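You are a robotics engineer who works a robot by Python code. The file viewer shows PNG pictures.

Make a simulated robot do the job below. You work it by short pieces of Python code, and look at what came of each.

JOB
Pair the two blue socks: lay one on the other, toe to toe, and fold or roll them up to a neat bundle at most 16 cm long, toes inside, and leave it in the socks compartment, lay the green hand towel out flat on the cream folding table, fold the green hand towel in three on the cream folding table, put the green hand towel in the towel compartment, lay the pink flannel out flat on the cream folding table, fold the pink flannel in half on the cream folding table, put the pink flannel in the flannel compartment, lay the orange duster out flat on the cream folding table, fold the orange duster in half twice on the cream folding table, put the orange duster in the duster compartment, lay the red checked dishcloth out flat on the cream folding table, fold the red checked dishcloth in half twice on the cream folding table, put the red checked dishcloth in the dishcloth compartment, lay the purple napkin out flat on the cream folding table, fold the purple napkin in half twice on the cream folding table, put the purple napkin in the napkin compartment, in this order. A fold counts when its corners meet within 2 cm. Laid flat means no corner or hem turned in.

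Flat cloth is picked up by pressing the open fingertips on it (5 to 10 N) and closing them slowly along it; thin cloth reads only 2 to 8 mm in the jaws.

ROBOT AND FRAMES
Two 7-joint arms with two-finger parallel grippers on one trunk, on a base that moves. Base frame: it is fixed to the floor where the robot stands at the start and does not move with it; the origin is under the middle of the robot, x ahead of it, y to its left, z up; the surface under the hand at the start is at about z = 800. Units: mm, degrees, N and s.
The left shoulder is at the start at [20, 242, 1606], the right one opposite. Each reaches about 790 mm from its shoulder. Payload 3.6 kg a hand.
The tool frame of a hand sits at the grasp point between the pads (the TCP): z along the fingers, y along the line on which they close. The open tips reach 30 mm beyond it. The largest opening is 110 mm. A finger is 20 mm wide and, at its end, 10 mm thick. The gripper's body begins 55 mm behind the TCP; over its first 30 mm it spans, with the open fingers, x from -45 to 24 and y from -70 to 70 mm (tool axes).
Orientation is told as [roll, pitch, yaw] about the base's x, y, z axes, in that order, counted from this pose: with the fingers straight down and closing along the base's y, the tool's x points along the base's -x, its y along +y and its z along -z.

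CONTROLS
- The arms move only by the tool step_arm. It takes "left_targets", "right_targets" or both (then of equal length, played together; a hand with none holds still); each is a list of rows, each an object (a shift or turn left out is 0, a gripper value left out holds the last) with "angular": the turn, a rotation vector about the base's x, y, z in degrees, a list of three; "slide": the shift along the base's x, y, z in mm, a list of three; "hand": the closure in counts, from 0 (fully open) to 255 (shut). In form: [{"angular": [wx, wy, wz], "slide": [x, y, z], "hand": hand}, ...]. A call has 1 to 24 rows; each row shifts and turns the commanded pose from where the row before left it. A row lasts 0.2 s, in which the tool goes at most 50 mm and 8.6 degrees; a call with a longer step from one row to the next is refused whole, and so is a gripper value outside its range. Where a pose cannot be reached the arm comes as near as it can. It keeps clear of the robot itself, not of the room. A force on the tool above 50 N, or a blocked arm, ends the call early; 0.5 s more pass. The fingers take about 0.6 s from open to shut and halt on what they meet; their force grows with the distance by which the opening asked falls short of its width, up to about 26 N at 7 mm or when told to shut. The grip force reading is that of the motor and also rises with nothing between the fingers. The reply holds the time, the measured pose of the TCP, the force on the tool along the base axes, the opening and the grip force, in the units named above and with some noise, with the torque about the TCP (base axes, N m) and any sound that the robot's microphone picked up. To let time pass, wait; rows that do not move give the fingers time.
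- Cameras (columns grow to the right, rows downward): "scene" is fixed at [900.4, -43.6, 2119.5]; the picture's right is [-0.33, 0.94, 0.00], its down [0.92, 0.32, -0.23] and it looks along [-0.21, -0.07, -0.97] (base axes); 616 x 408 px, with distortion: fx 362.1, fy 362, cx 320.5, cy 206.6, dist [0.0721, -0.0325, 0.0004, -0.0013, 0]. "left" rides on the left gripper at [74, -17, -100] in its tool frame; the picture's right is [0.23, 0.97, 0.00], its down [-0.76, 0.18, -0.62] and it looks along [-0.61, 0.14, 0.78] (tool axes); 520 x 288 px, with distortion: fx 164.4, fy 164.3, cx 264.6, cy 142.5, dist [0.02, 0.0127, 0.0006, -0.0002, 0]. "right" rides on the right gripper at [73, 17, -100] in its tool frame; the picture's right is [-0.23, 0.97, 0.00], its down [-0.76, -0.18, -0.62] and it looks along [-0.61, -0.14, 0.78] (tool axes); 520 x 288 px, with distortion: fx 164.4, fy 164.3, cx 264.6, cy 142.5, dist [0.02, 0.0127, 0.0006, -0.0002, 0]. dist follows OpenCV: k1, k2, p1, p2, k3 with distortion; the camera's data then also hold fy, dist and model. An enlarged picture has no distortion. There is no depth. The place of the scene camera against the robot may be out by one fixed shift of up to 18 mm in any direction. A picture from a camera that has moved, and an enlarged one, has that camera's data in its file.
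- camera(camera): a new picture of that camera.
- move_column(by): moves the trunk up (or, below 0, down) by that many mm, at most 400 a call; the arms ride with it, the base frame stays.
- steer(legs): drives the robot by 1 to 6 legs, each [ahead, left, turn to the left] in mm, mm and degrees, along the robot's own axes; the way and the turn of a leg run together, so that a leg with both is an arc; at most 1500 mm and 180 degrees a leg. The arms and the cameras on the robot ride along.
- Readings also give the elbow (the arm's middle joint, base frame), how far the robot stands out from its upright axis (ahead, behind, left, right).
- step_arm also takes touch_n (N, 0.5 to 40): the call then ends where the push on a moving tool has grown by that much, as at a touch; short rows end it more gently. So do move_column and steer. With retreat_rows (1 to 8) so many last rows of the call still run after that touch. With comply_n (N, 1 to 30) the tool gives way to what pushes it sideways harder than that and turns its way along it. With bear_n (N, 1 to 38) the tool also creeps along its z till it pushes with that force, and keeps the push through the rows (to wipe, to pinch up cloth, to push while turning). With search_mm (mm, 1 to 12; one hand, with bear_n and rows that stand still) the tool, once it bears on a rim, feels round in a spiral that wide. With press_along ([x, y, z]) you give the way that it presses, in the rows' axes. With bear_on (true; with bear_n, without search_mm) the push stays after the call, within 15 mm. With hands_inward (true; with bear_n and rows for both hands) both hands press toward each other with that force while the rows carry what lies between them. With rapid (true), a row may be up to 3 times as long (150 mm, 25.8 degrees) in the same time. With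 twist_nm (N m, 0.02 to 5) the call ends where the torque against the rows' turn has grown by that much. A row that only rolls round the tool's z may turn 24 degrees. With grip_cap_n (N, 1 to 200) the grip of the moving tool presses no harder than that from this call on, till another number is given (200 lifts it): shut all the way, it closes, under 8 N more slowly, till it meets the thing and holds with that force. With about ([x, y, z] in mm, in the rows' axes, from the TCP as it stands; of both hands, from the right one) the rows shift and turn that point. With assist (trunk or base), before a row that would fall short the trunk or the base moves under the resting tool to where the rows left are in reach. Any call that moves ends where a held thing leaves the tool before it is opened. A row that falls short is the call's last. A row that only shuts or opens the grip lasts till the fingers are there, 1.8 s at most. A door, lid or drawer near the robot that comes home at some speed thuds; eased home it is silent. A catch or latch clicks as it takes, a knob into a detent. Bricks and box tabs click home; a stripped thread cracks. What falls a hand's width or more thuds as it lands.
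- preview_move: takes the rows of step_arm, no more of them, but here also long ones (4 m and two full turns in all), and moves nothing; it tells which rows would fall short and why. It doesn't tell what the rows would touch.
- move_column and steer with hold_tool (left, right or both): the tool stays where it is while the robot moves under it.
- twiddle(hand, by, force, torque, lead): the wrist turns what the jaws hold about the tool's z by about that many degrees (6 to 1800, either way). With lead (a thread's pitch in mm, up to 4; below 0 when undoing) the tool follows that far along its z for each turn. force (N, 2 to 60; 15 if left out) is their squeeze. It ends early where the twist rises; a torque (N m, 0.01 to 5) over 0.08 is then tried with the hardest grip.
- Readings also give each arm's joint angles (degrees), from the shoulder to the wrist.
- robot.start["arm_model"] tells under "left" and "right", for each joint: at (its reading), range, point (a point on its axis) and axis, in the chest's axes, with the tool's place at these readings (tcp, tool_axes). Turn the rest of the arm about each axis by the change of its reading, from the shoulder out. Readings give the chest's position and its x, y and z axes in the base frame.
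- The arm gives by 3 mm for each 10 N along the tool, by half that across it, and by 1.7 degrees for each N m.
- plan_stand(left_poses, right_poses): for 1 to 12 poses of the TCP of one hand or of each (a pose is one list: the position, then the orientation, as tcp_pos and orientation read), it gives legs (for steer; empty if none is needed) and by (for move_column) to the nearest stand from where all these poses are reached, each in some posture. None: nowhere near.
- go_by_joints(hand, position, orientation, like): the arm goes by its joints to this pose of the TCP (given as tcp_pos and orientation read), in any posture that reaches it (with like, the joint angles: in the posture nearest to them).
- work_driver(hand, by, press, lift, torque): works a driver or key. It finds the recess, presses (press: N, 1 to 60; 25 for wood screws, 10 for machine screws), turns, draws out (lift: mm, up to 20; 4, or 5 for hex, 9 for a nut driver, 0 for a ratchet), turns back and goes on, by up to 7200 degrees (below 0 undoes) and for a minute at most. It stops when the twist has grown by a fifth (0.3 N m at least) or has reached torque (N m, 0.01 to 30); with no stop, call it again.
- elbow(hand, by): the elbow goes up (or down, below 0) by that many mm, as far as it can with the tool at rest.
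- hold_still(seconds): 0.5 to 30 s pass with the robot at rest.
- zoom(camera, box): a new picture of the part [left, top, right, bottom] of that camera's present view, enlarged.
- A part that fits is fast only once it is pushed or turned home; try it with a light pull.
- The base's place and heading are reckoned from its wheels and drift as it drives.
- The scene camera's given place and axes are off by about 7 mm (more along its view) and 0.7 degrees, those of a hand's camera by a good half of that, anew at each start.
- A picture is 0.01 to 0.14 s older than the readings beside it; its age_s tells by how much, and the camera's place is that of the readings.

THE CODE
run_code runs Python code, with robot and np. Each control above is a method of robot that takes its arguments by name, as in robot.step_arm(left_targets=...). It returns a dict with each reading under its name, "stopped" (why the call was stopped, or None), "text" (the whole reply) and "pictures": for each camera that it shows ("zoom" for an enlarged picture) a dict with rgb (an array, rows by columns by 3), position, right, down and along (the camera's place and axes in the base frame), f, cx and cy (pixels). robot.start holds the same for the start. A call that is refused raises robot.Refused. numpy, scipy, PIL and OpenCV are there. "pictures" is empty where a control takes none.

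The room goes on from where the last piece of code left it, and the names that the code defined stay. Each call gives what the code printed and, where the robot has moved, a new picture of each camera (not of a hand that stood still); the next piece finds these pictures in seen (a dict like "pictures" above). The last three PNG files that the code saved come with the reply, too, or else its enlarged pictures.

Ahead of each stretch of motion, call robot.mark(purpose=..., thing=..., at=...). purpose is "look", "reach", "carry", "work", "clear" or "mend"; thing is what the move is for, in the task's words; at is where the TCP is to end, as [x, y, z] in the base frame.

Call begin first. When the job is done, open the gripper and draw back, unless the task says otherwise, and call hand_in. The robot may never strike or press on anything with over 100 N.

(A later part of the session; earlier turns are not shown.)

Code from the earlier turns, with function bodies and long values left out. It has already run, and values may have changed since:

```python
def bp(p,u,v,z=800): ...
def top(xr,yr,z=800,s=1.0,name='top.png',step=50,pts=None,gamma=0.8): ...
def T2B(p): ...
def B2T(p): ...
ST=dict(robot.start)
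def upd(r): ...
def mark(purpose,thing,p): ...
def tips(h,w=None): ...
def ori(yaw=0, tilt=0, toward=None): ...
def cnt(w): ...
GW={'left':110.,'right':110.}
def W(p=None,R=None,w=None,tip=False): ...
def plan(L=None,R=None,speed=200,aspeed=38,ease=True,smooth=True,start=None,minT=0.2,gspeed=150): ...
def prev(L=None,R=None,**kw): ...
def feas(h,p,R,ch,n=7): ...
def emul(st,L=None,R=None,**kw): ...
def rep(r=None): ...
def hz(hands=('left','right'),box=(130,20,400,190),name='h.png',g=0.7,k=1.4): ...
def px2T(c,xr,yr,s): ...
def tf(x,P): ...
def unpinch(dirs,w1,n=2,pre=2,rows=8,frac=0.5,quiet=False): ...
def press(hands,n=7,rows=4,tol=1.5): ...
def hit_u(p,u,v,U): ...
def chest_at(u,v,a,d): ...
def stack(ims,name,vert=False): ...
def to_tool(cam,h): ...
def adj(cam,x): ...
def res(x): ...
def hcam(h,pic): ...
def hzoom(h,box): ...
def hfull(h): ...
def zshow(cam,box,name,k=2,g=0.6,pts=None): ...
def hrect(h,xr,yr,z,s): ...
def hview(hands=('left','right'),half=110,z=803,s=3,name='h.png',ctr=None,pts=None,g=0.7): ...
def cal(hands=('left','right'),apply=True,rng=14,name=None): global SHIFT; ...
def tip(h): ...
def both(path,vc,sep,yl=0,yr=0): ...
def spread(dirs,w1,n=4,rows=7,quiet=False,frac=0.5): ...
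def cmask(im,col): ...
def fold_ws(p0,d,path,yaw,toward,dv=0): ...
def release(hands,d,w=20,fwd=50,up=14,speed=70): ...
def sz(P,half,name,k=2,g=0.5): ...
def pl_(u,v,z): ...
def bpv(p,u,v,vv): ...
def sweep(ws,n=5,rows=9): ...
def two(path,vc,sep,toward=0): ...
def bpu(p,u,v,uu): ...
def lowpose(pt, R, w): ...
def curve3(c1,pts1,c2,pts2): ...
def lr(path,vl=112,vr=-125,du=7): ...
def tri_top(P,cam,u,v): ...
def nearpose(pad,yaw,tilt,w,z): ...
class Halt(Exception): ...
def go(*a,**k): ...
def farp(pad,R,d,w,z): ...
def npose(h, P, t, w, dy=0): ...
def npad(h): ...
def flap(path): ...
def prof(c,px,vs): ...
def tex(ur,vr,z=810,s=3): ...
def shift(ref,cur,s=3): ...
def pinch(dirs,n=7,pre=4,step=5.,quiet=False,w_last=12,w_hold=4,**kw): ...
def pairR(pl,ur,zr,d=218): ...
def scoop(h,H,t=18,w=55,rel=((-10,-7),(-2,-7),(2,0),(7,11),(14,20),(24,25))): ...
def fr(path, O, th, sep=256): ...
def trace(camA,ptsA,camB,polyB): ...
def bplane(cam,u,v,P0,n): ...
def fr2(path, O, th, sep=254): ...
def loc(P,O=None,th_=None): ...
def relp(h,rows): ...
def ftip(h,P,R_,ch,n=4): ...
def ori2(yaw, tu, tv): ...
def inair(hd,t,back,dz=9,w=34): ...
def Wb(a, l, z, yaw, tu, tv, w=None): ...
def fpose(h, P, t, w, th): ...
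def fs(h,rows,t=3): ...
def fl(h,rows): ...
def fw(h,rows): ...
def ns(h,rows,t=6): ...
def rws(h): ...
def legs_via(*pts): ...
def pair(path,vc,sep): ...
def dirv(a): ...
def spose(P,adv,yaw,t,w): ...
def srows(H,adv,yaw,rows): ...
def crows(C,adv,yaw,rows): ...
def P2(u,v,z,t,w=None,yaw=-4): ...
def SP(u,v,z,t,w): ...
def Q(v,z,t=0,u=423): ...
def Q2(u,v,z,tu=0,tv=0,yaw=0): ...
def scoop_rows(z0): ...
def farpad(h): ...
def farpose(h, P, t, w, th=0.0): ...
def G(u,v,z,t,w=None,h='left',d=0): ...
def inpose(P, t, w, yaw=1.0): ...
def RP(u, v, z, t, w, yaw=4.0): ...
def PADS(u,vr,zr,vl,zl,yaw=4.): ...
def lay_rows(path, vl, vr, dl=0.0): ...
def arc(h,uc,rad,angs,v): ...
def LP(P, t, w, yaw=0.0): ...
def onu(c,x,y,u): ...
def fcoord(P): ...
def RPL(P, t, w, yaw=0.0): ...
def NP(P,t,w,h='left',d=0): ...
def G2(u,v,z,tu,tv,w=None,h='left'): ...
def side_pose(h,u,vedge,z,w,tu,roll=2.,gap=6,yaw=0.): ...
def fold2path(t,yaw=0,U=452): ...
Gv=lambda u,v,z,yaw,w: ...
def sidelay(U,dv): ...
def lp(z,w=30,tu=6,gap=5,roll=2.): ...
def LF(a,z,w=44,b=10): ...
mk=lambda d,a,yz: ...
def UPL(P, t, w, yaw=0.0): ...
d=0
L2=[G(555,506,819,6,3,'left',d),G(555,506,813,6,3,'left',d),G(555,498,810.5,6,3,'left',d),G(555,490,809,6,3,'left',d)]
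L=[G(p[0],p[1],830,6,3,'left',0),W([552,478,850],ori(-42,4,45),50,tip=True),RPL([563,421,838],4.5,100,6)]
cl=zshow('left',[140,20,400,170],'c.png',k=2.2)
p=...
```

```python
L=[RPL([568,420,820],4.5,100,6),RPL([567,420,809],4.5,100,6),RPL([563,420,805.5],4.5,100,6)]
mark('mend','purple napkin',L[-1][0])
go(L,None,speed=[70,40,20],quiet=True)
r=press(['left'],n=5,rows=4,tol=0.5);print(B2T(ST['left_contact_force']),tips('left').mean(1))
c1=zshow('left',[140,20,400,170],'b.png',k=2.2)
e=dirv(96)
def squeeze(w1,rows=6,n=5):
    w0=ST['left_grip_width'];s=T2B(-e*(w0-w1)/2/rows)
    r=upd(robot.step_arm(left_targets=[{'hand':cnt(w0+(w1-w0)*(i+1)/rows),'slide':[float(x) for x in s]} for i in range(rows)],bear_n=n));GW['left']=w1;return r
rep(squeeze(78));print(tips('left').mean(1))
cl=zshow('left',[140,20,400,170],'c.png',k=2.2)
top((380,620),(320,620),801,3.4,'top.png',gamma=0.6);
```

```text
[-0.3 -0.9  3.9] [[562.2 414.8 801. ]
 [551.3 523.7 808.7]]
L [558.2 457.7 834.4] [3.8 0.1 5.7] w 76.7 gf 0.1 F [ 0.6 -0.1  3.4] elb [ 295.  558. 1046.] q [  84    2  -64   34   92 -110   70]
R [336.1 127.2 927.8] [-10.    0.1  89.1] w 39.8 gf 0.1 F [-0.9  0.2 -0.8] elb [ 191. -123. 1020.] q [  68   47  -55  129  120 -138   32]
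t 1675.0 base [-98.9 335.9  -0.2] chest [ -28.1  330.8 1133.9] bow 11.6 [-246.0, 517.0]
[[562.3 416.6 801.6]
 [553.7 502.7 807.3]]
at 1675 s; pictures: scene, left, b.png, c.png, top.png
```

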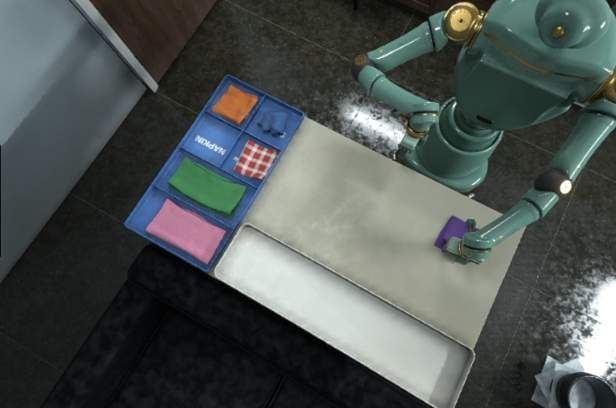

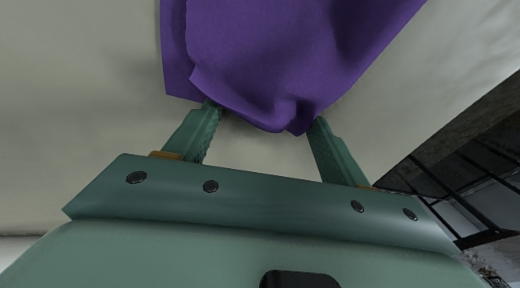

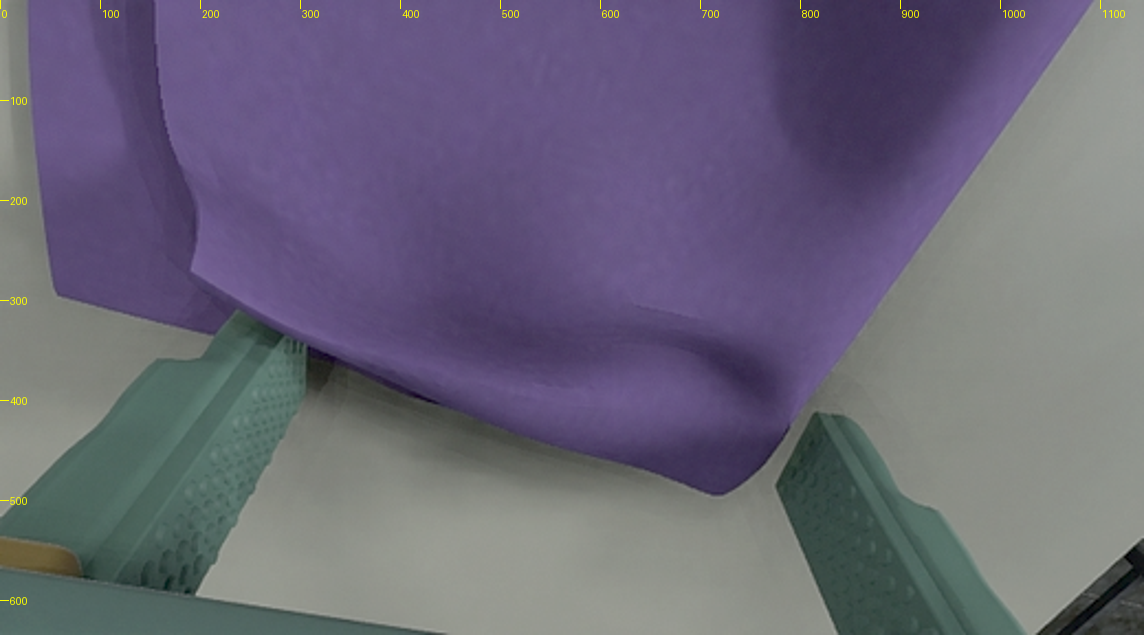

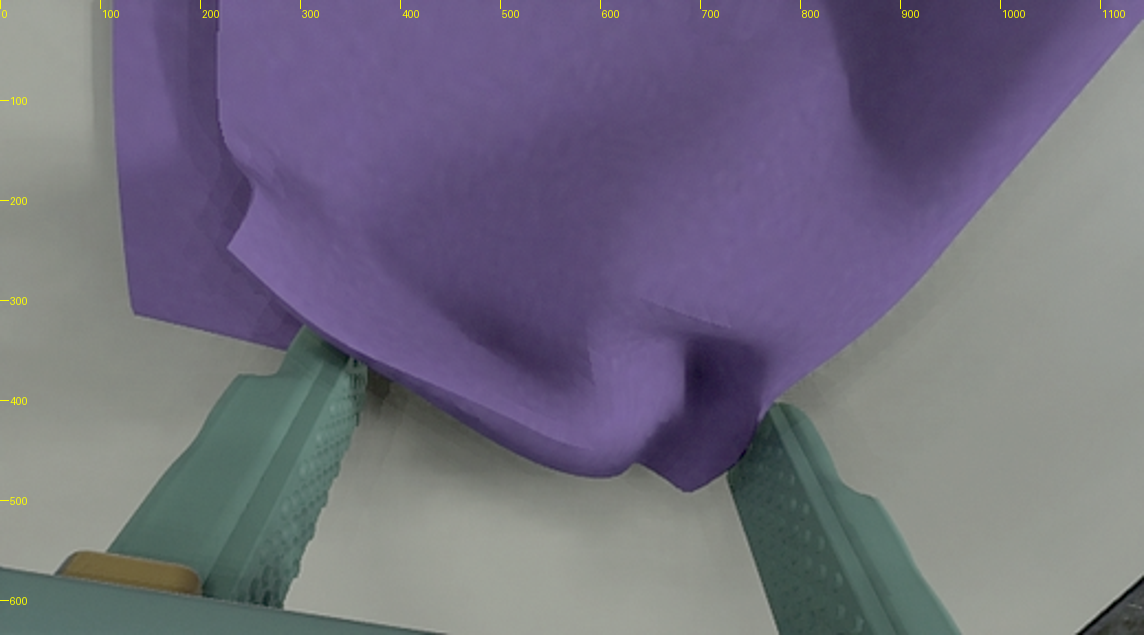

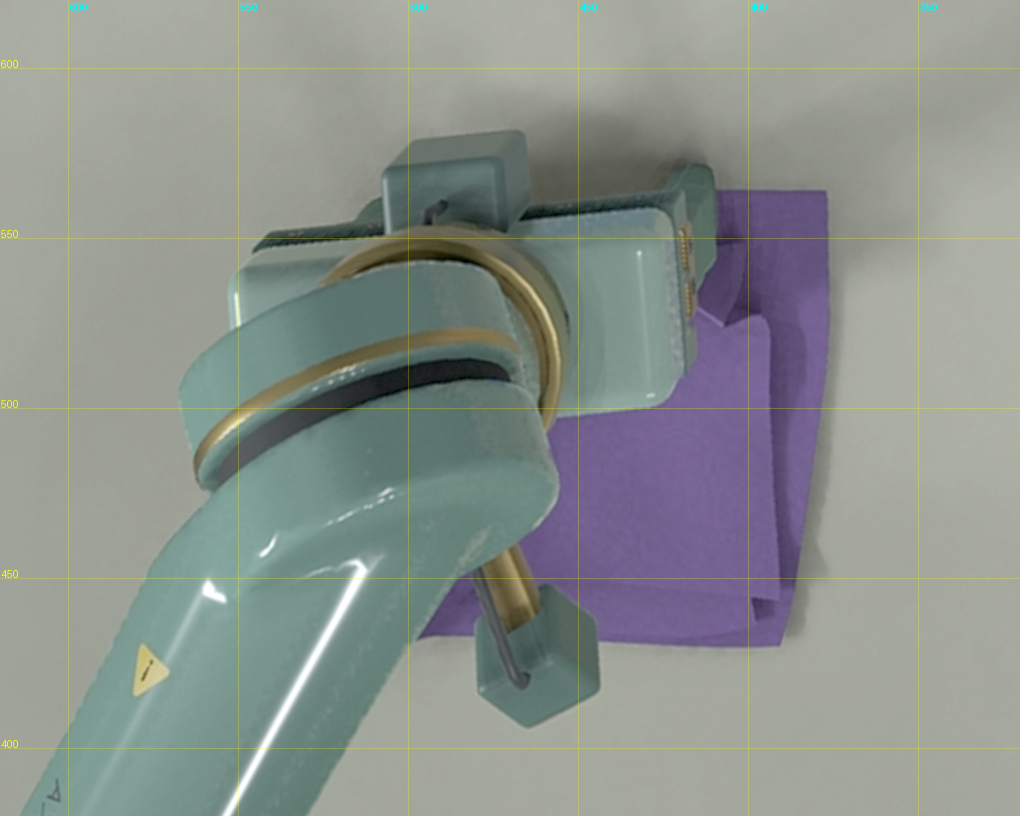

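```python
tp=tips('left');PR_=tp[0,:2].mean(0);print(PR_)
r=go([RPL(PR_+[0,0,0.6],8.5,77,5.7)],None,speed=10,aspeed=6,opts={'bear_n':4})
print(tips('left').mean(1))
cl=zshow('left',[140,20,400,170],'c.png',k=2.2)
cs2=sz([555,460,812],16,'b.png',g=0.6)
```

```text
[561.8 421.5 801.9]
L [557.6 454.1 838.7] [8.6 0.  5.9] w 77.0 gf 0.0 F [-0.   0.2  6.1] elb [ 295.  532. 1055.] q [  86   -2  -66   27   90 -112   69]
R [335.9 126.7 928. ] [-10.    0.1  89.1] w 39.8 gf 0.1 F [-0.6 -0.9 -0.5] elb [ 191. -124. 1017.] q [  68   47  -55  129  120 -138   32]
t 1676.3 base [-98.9 335.9  -0.3] chest [ -28.4  330.4 1134. ] bow 11.5 [-246.0, 517.0]
[[561.6 415.8 802.5]
 [552.7 501.3 815.5]]
at 1676 s; pictures: scene, left, c.png, b.png
```

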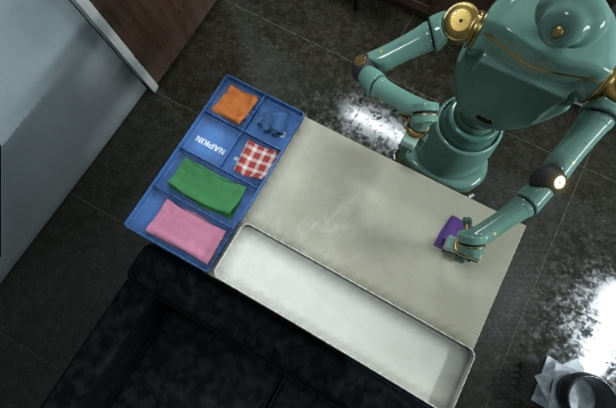

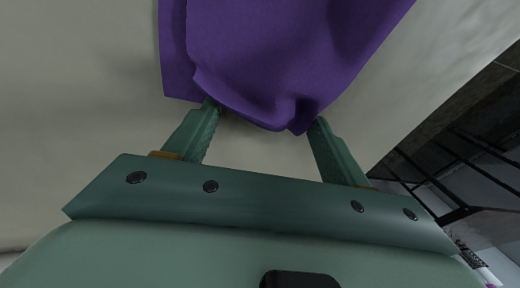

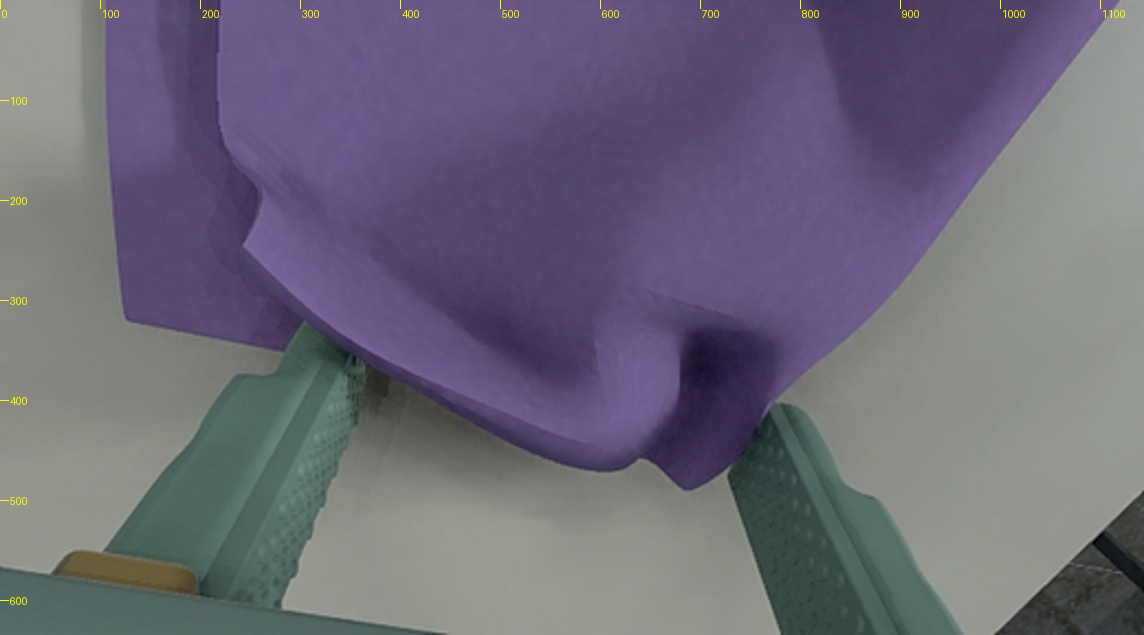

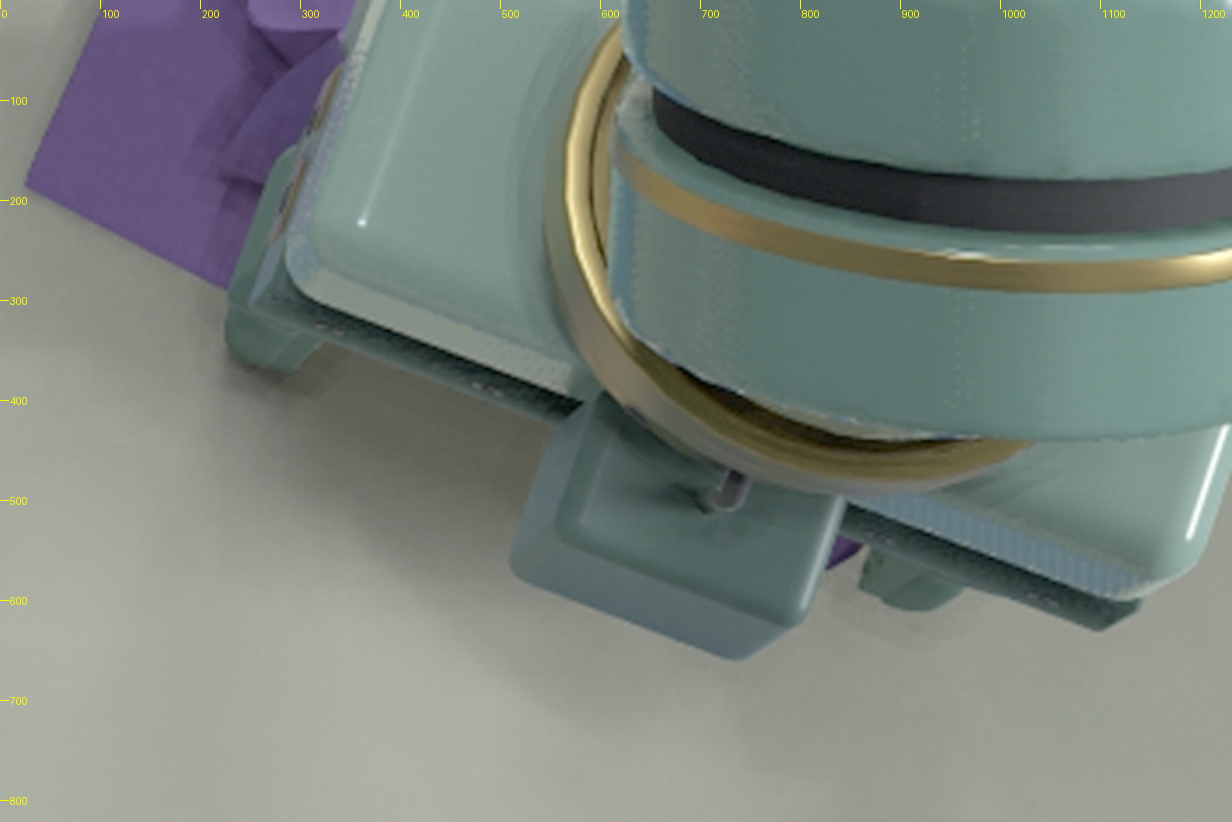

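```python
r=go([RPL(PR_+[0,0,0.3],5,88,5.7),RPL(PR_+[0,0,0.3],4.5,101,5.7)],None,speed=20,aspeed=10,gspeed=40,opts={'bear_n':4},quiet=True)
mark('mend','purple napkin',[540,500,900])
go([RPL(PR_+[3,0,10],4.5,101,5.7),RPL(PR_+[4,4,35],4.5,101,5.7),RPL([535,455,872],2,80,0)],None,speed=[40,90,120])
cl=zshow('left',[60,0,400,190],'c.png',k=2.2)
top((380,620),(320,620),801,3.4,'top.png',gamma=0.6)
top((330,720),(-660,-260),810,2.6,'org.png',gamma=0.7);
```

```text
L [534.6 495.1 903.1] [ 2.1 -0.1 -0.1] w 79.7 gf 0.1 F [ 0.4 -0.2 -0.7] elb [ 291.  638. 1050.] q [  84   16  -60   60  107 -128   82]
R [336.3 127.1 927.8] [-10.    0.1  89.1] w 39.8 gf 0.0 F [-0.3  0.2  0.2] elb [ 189. -121. 1019.] q [  68   47  -55  129  120 -138   32]
t 1679.4 base [-98.9 335.9  -0.3] chest [ -27.8  330.8 1133.9] bow 11.6 [-246.0, 517.0]
at 1679 s; pictures: scene, left, c.png, top.png, org.png
```

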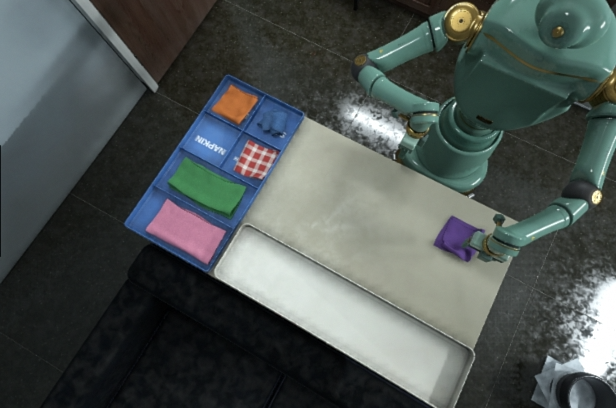

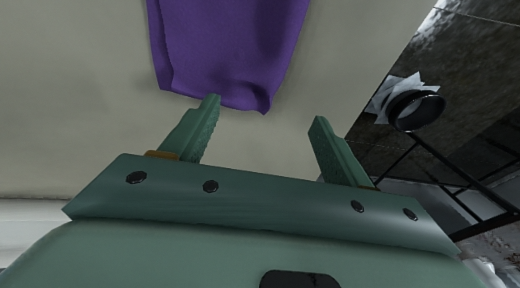

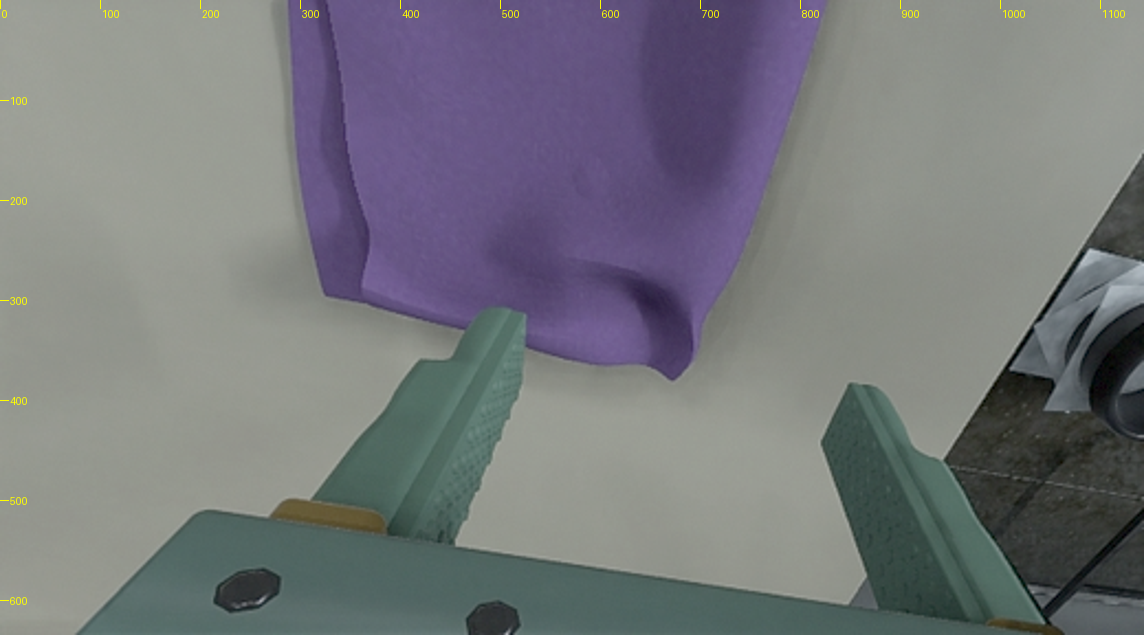

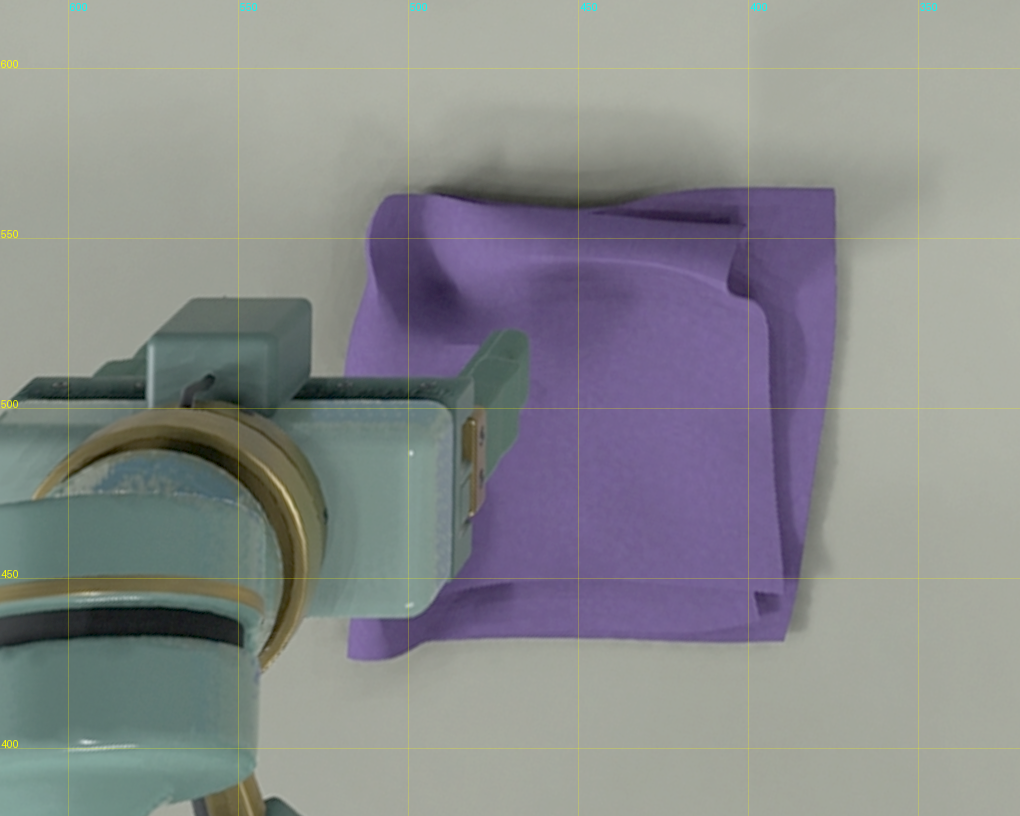

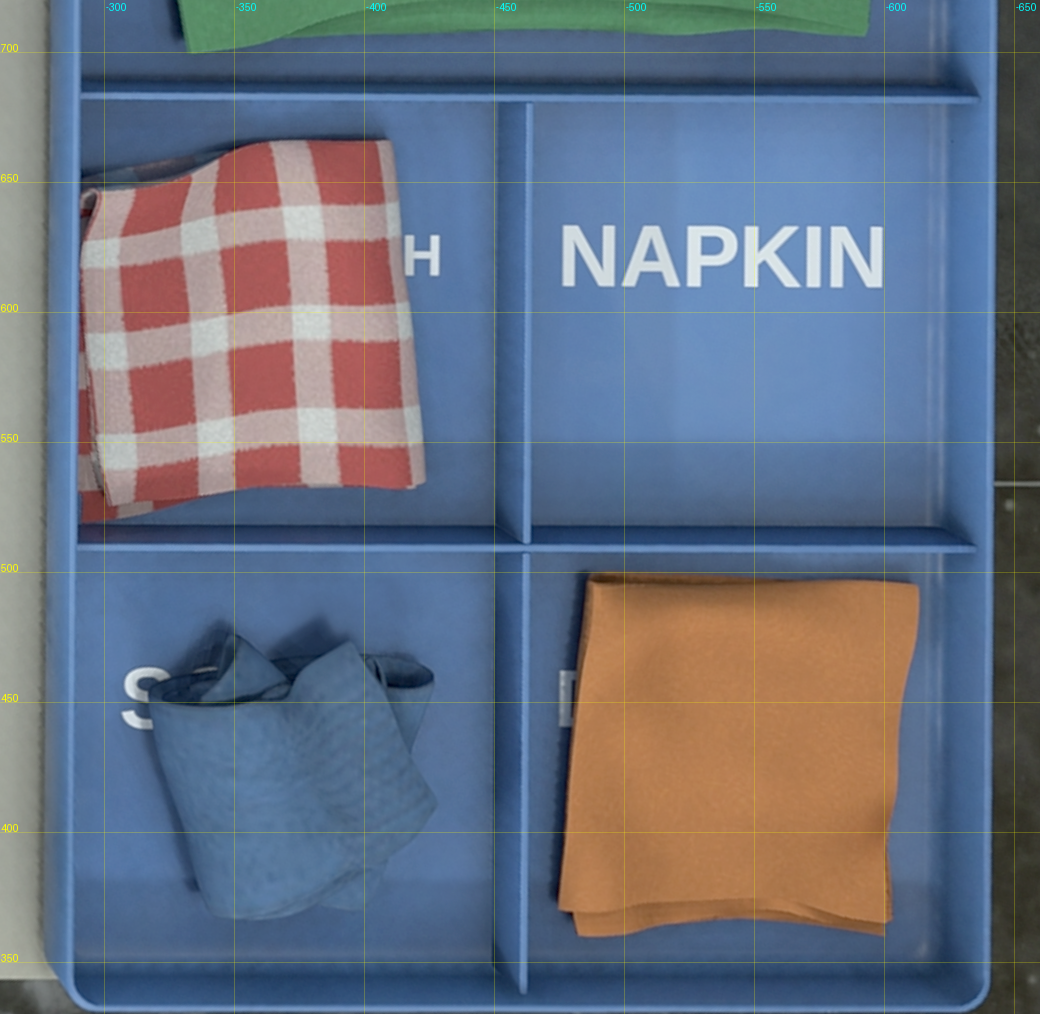

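```python
print([bp(cl,*p,z).round(0).tolist() for p,z in [((673,380),808),((694,350),810),((640,365),815),((600,365),820),((362,290),826),((325,295),803)]])
print(tri_top([562,506,801],cl,673,380),tri_top([562,490,801],cl,600,365))
L=[LP([548,510,860],6,30,0),LP([552,502,832],14,3,0)]
print(prev(L+[LP([552,502,803],14,3,0),LP([552,502,803],5,60,0)],None)[1][:300])
mark('mend','purple napkin',L[-1][0])
go(L,None,speed=[120,90])
print(tips('left').mean(1))
cl=zshow('left',[140,20,340,150],'c.png',k=2.2)
cs2=sz([555,470,812],14,'b.png',g=0.6)
```

```text
[[568.0, 503.0, 808.0], [554.0, 508.0, 810.0], [561.0, 489.0, 815.0], [561.0, 475.0, 820.0], [548.0, 401.0, 826.0], [563.0, 379.0, 803.0]]
(array([565.3, 502.1, 813.7]), 0.1) (array([564.8, 479.8, 817.8]), 5.3)
every row is in reach
L [552.3 508.2 860.1] [-13.9   0.1   0. ] w 3.4 gf 0.1 F [ 0.  -0.1  0.4] elb [ 280.  644. 1024.] q [  78   18  -51   51  103 -113   61]
R [336.3 127.1 927.9] [-10.    0.1  89.1] w 39.8 gf 0.0 F [ 0.1 -0.6  0.5] elb [ 194. -124. 1019.] q [  68   47  -55  129  120 -138   32]
t 1680.8 base [-98.9 335.9  -0.3] chest [ -27.8  330.9 1133.9] bow 11.6 [-246.0, 517.0]
[[552.2 494.5 832.6]
 [552.2 507.5 829.4]]
at 1681 s; pictures: scene, left, c.png, b.png
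```

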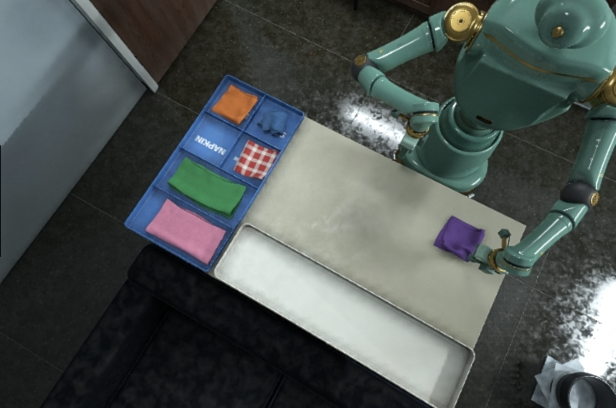

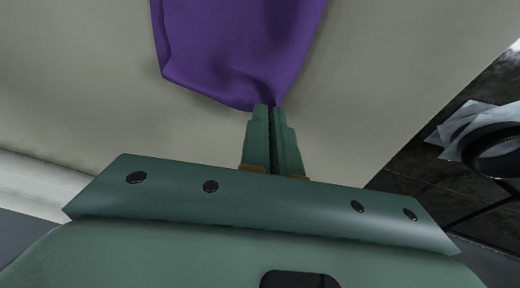

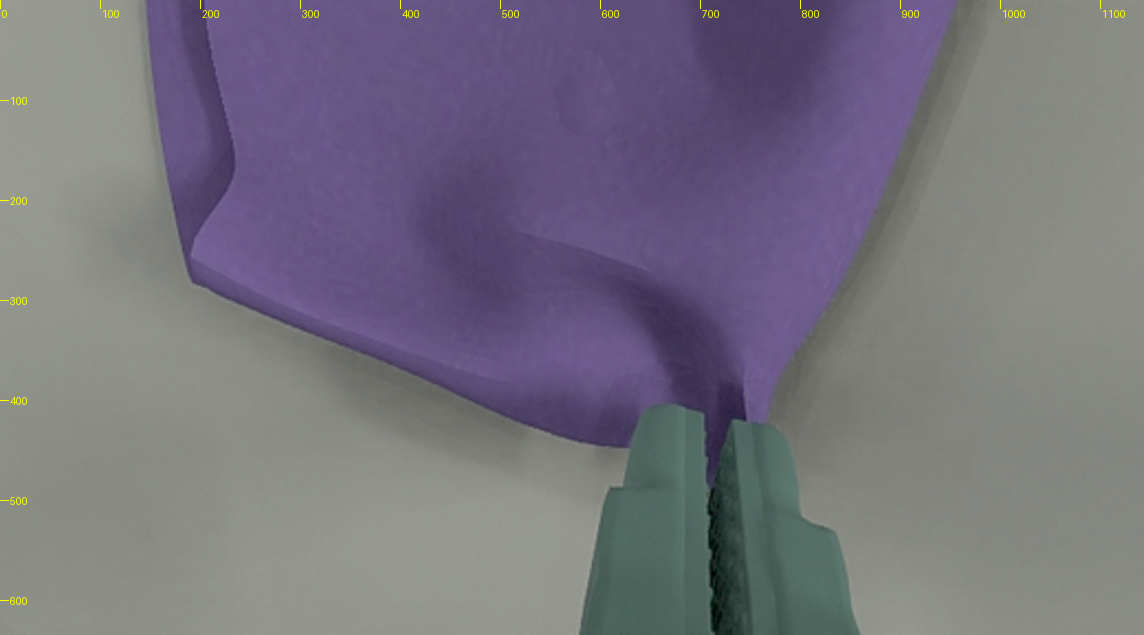

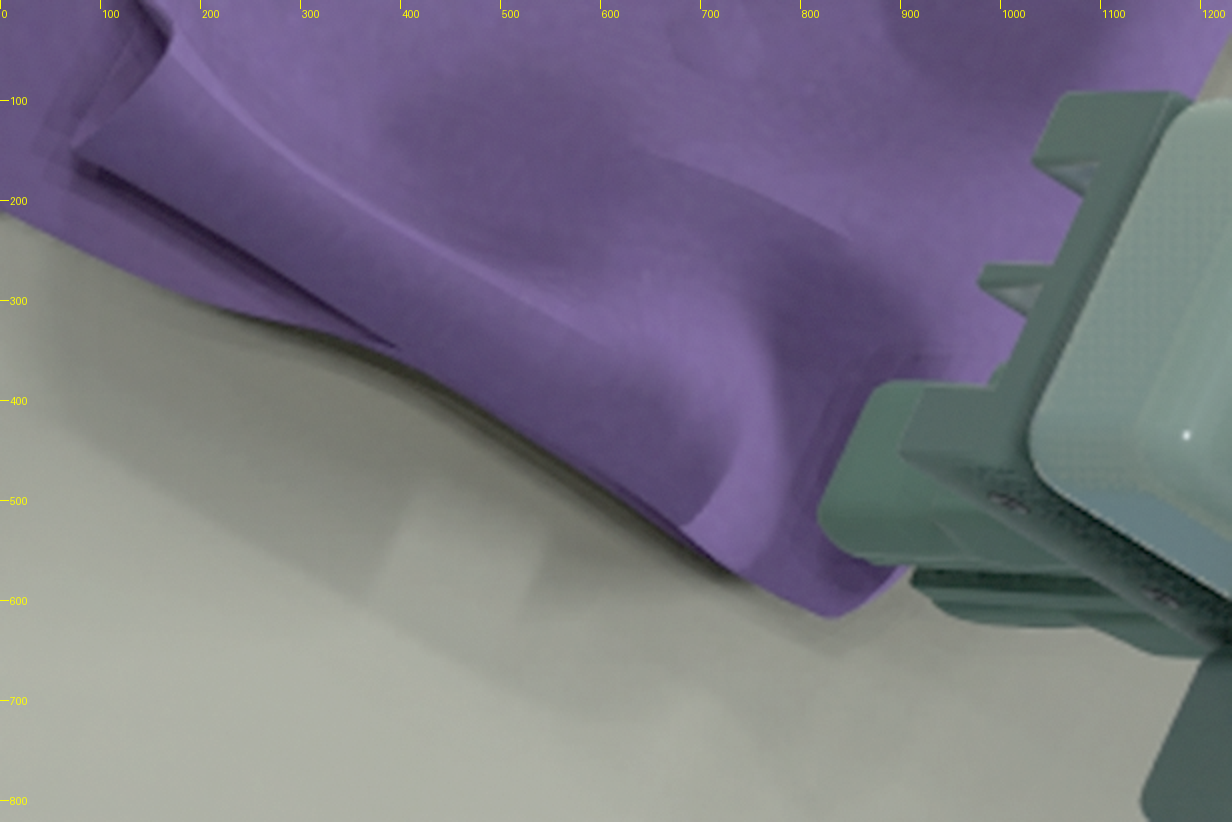

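```python
L=[LP([555,500,818],14,3,0),LP([555,498,807],14,3,0)]
mark('mend','purple napkin',L[-1][0])
go(L,None,speed=[50,30],quiet=True)
r=press(['left'],n=5,rows=4,tol=0.5);print(B2T(ST['left_contact_force']),tips('left').mean(1))
top((380,620),(320,620),801,3.4,'t0.png',gamma=0.6)
PL_=tips('left')[1,:2].mean(0)
r=go([LP(PL_+[0,0,-0.4],9,18,-2),LP(PL_+[0,0,-0.9],5,48,-2)],None,speed=20,aspeed=10,gspeed=35,opts={'bear_n':5})
print(tips('left').mean(1))
cl=zshow('left',[120,20,340,150],'c.png',k=2.2)
top((380,620),(320,620),801,3.4,'top.png',gamma=0.6);
```

```text
[-0.4  1.8  5. ] [[555.3 488.4 806.3]
 [555.3 501.4 803.1]]
L [553.7 472.9 834. ] [-5.1  0.1 -1.8] w 47.5 gf 0.2 F [-0.2  1.1  2.5] elb [ 285.  601. 1025.] q [  79   10  -56   45   94 -111   62]
R [336.2 127.2 927.9] [-10.    0.1  89.1] w 39.8 gf 0.0 F [0.7 0.1 0. ] elb [ 195. -122. 1016.] q [  68   47  -55  129  120 -138   32]
t 1685.3 base [-98.9 335.9  -0.2] chest [ -28.   330.8 1133.9] bow 11.6 [-246.0, 517.0]
[[552.6 441.6 806.7]
 [554.4 498.9 801.6]]
at 1685 s; pictures: scene, left, t0.png, c.png, top.png
```

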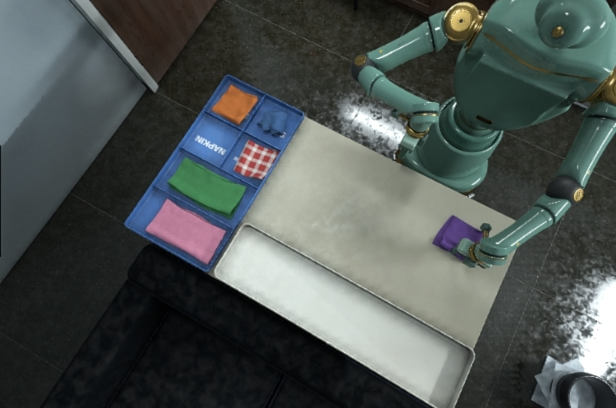

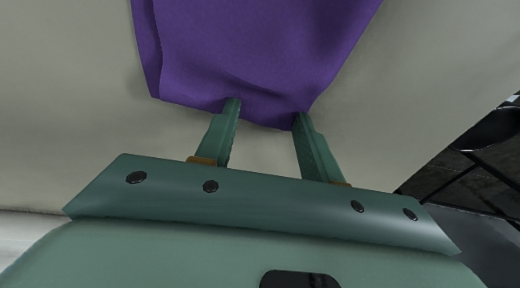

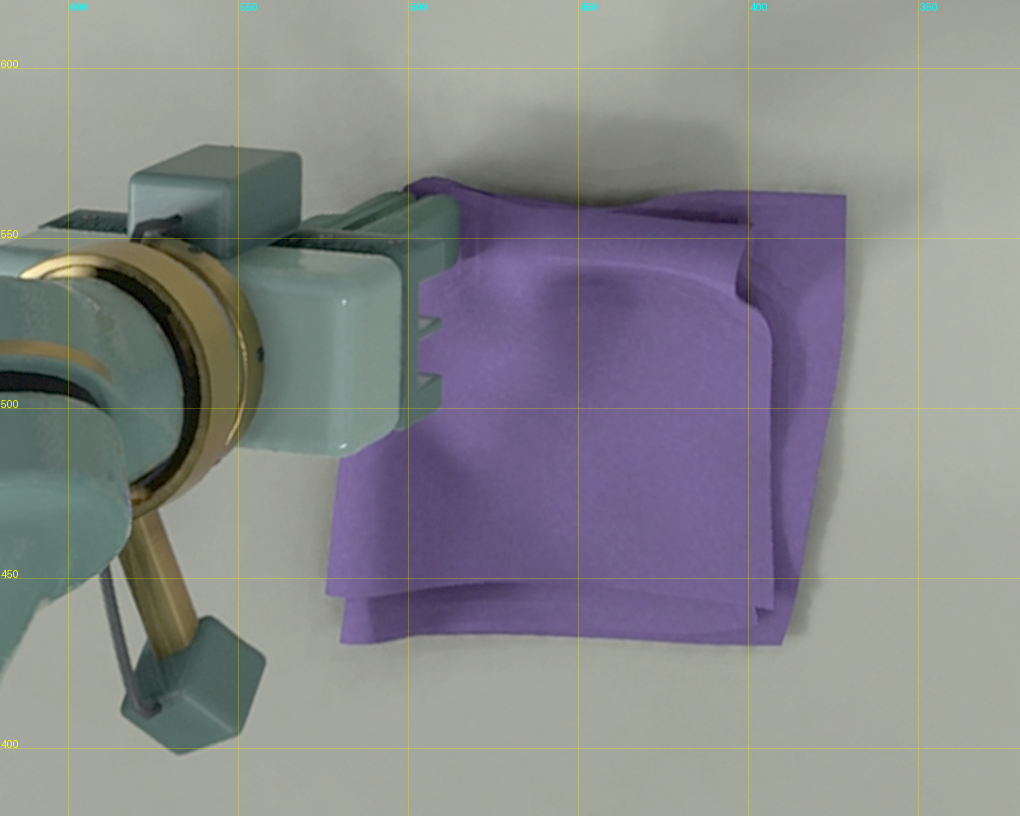

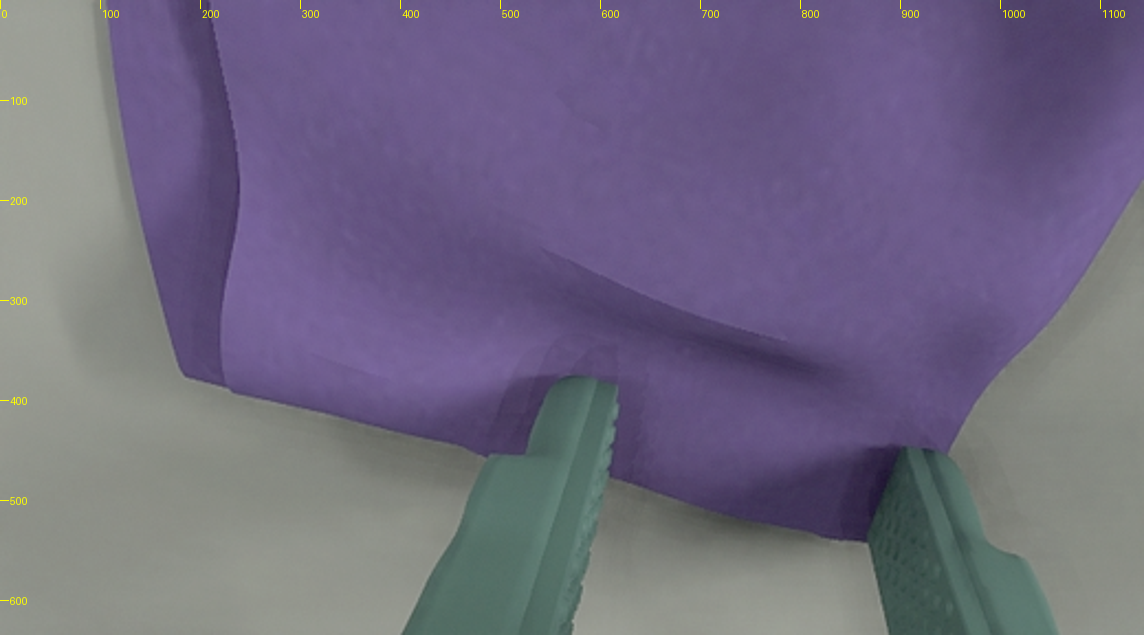

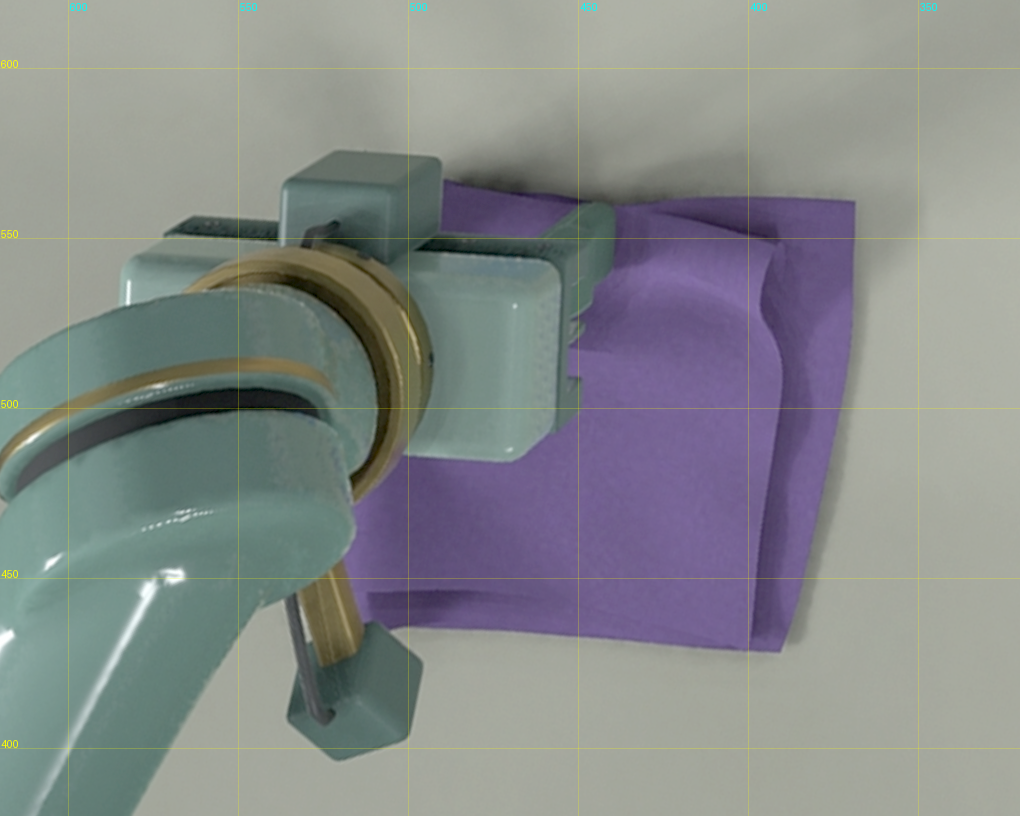

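```python
PL_=tips('left')[1,:2].mean(0);print(PL_)
r=go([LP(PL_+[0,0,-0.1],3.2,72,1),LP(PL_+[0,0,-0.2],2.4,92,3)],None,speed=20,aspeed=10,gspeed=35,opts={'bear_n':5})
print(tips('left').mean(1))
cl=zshow('left',[120,20,380,170],'c.png',k=2.2)
top((380,620),(320,620),801,3.4,'top.png',gamma=0.6);
```

```text
[554.3 493.9 802. ]
L [557.4 451.3 832.9] [-2.2  0.   2.8] w 91.6 gf 0.3 F [-0.1  1.5  4.3] elb [ 289.  575. 1034.] q [  81    5  -58   39   91 -110   66]
R [336.2 127.2 927.9] [-10.    0.1  89.1] w 39.8 gf 0.1 F [0.7 0.2 0. ] elb [ 195. -122. 1016.] q [  68   47  -55  129  120 -138   32]
t 1687.4 base [-98.9 335.9  -0.2] chest [ -28.   330.8 1133.9] bow 11.6 [-246.0, 517.0]
[[560.  399.5 804.9]
 [555.  500.9 801. ]]
at 1688 s; pictures: scene, left, c.png, top.png
```

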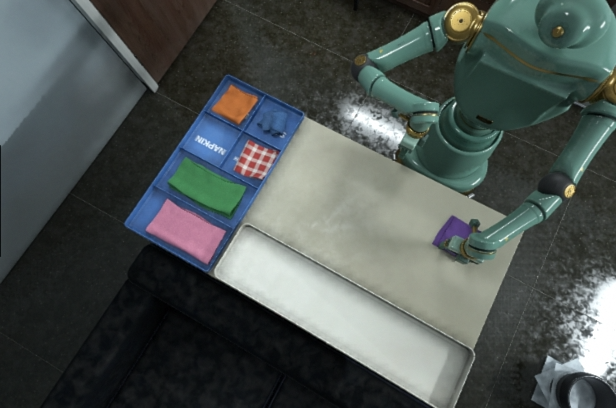

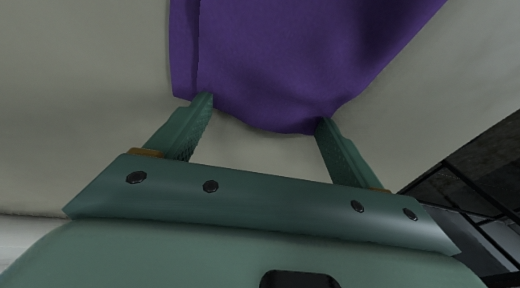

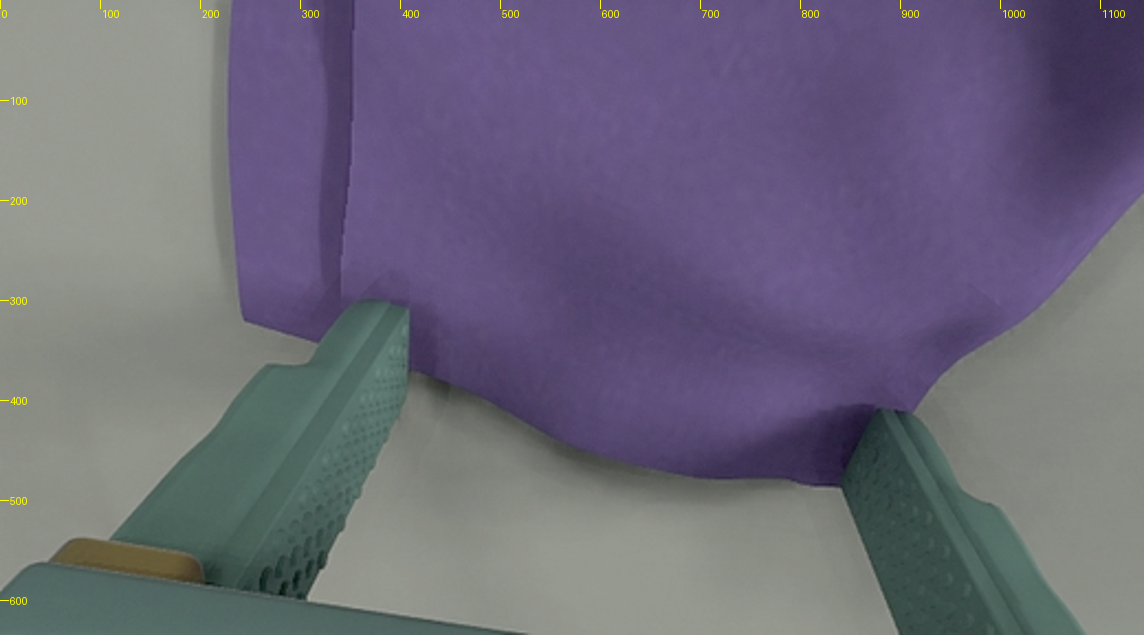

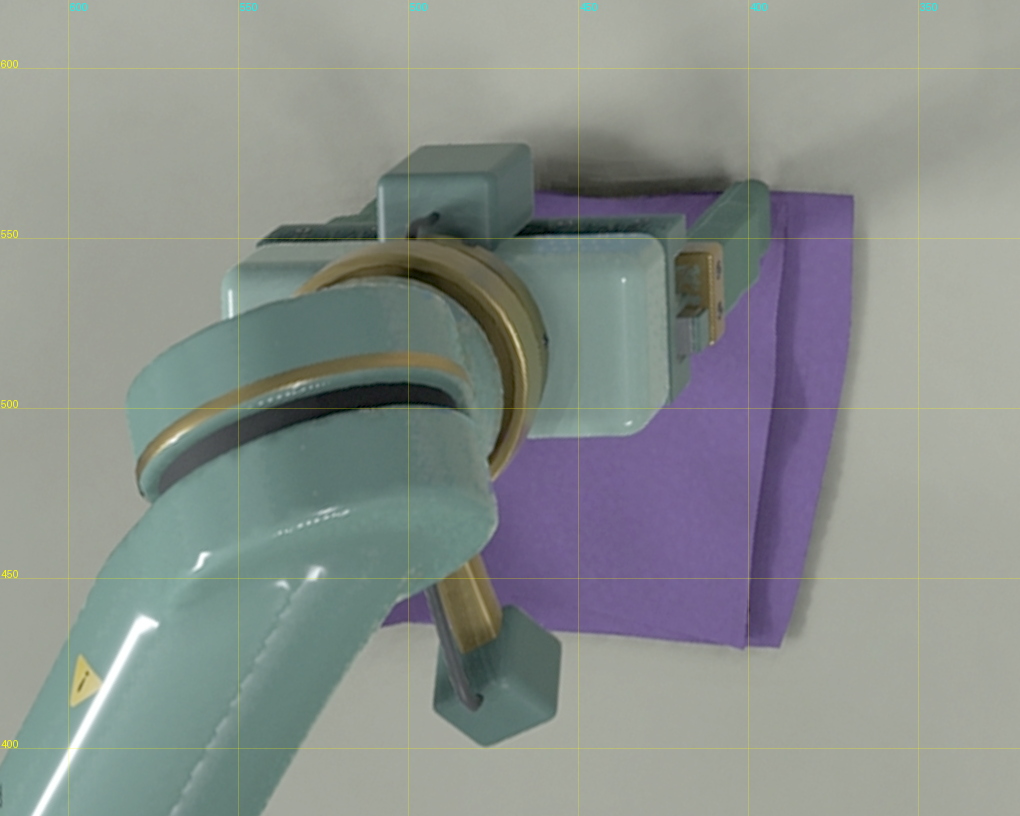

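```python
PL_=tips('left')[1,:2].mean(0)
mark('clear','purple napkin',[520,490,890])
go([LP(PL_+[0,0,14],2.4,92,3),LP([530,535,862],4,86,0)],None,speed=[40,110])
cl=zshow('left',[100,0,380,150],'c.png',k=2.2)
top((380,620),(320,620),801,3.4,'top.png',gamma=0.6)
cs2=sz([500,395,808],18,'b.png',g=0.6)
```

```text
L [528.7 494.1 893.2] [-4.5  0.   0. ] w 85.5 gf 0.0 F [-0.6 -1.2  0.8] elb [ 280.  650. 1032.] q [  80   18  -55   63  106 -126   80]
R [336.3 127.  927.8] [-10.    0.1  89.1] w 39.8 gf 0.0 F [-0.1 -0.3 -0.1] elb [ 192. -123. 1016.] q [  68   47  -55  129  120 -138   32]
t 1689.3 base [-98.9 335.9  -0.3] chest [ -27.8  330.8 1133.9] bow 11.6 [-246.0, 517.0]
at 1689 s; pictures: scene, left, c.png, top.png, b.png
```

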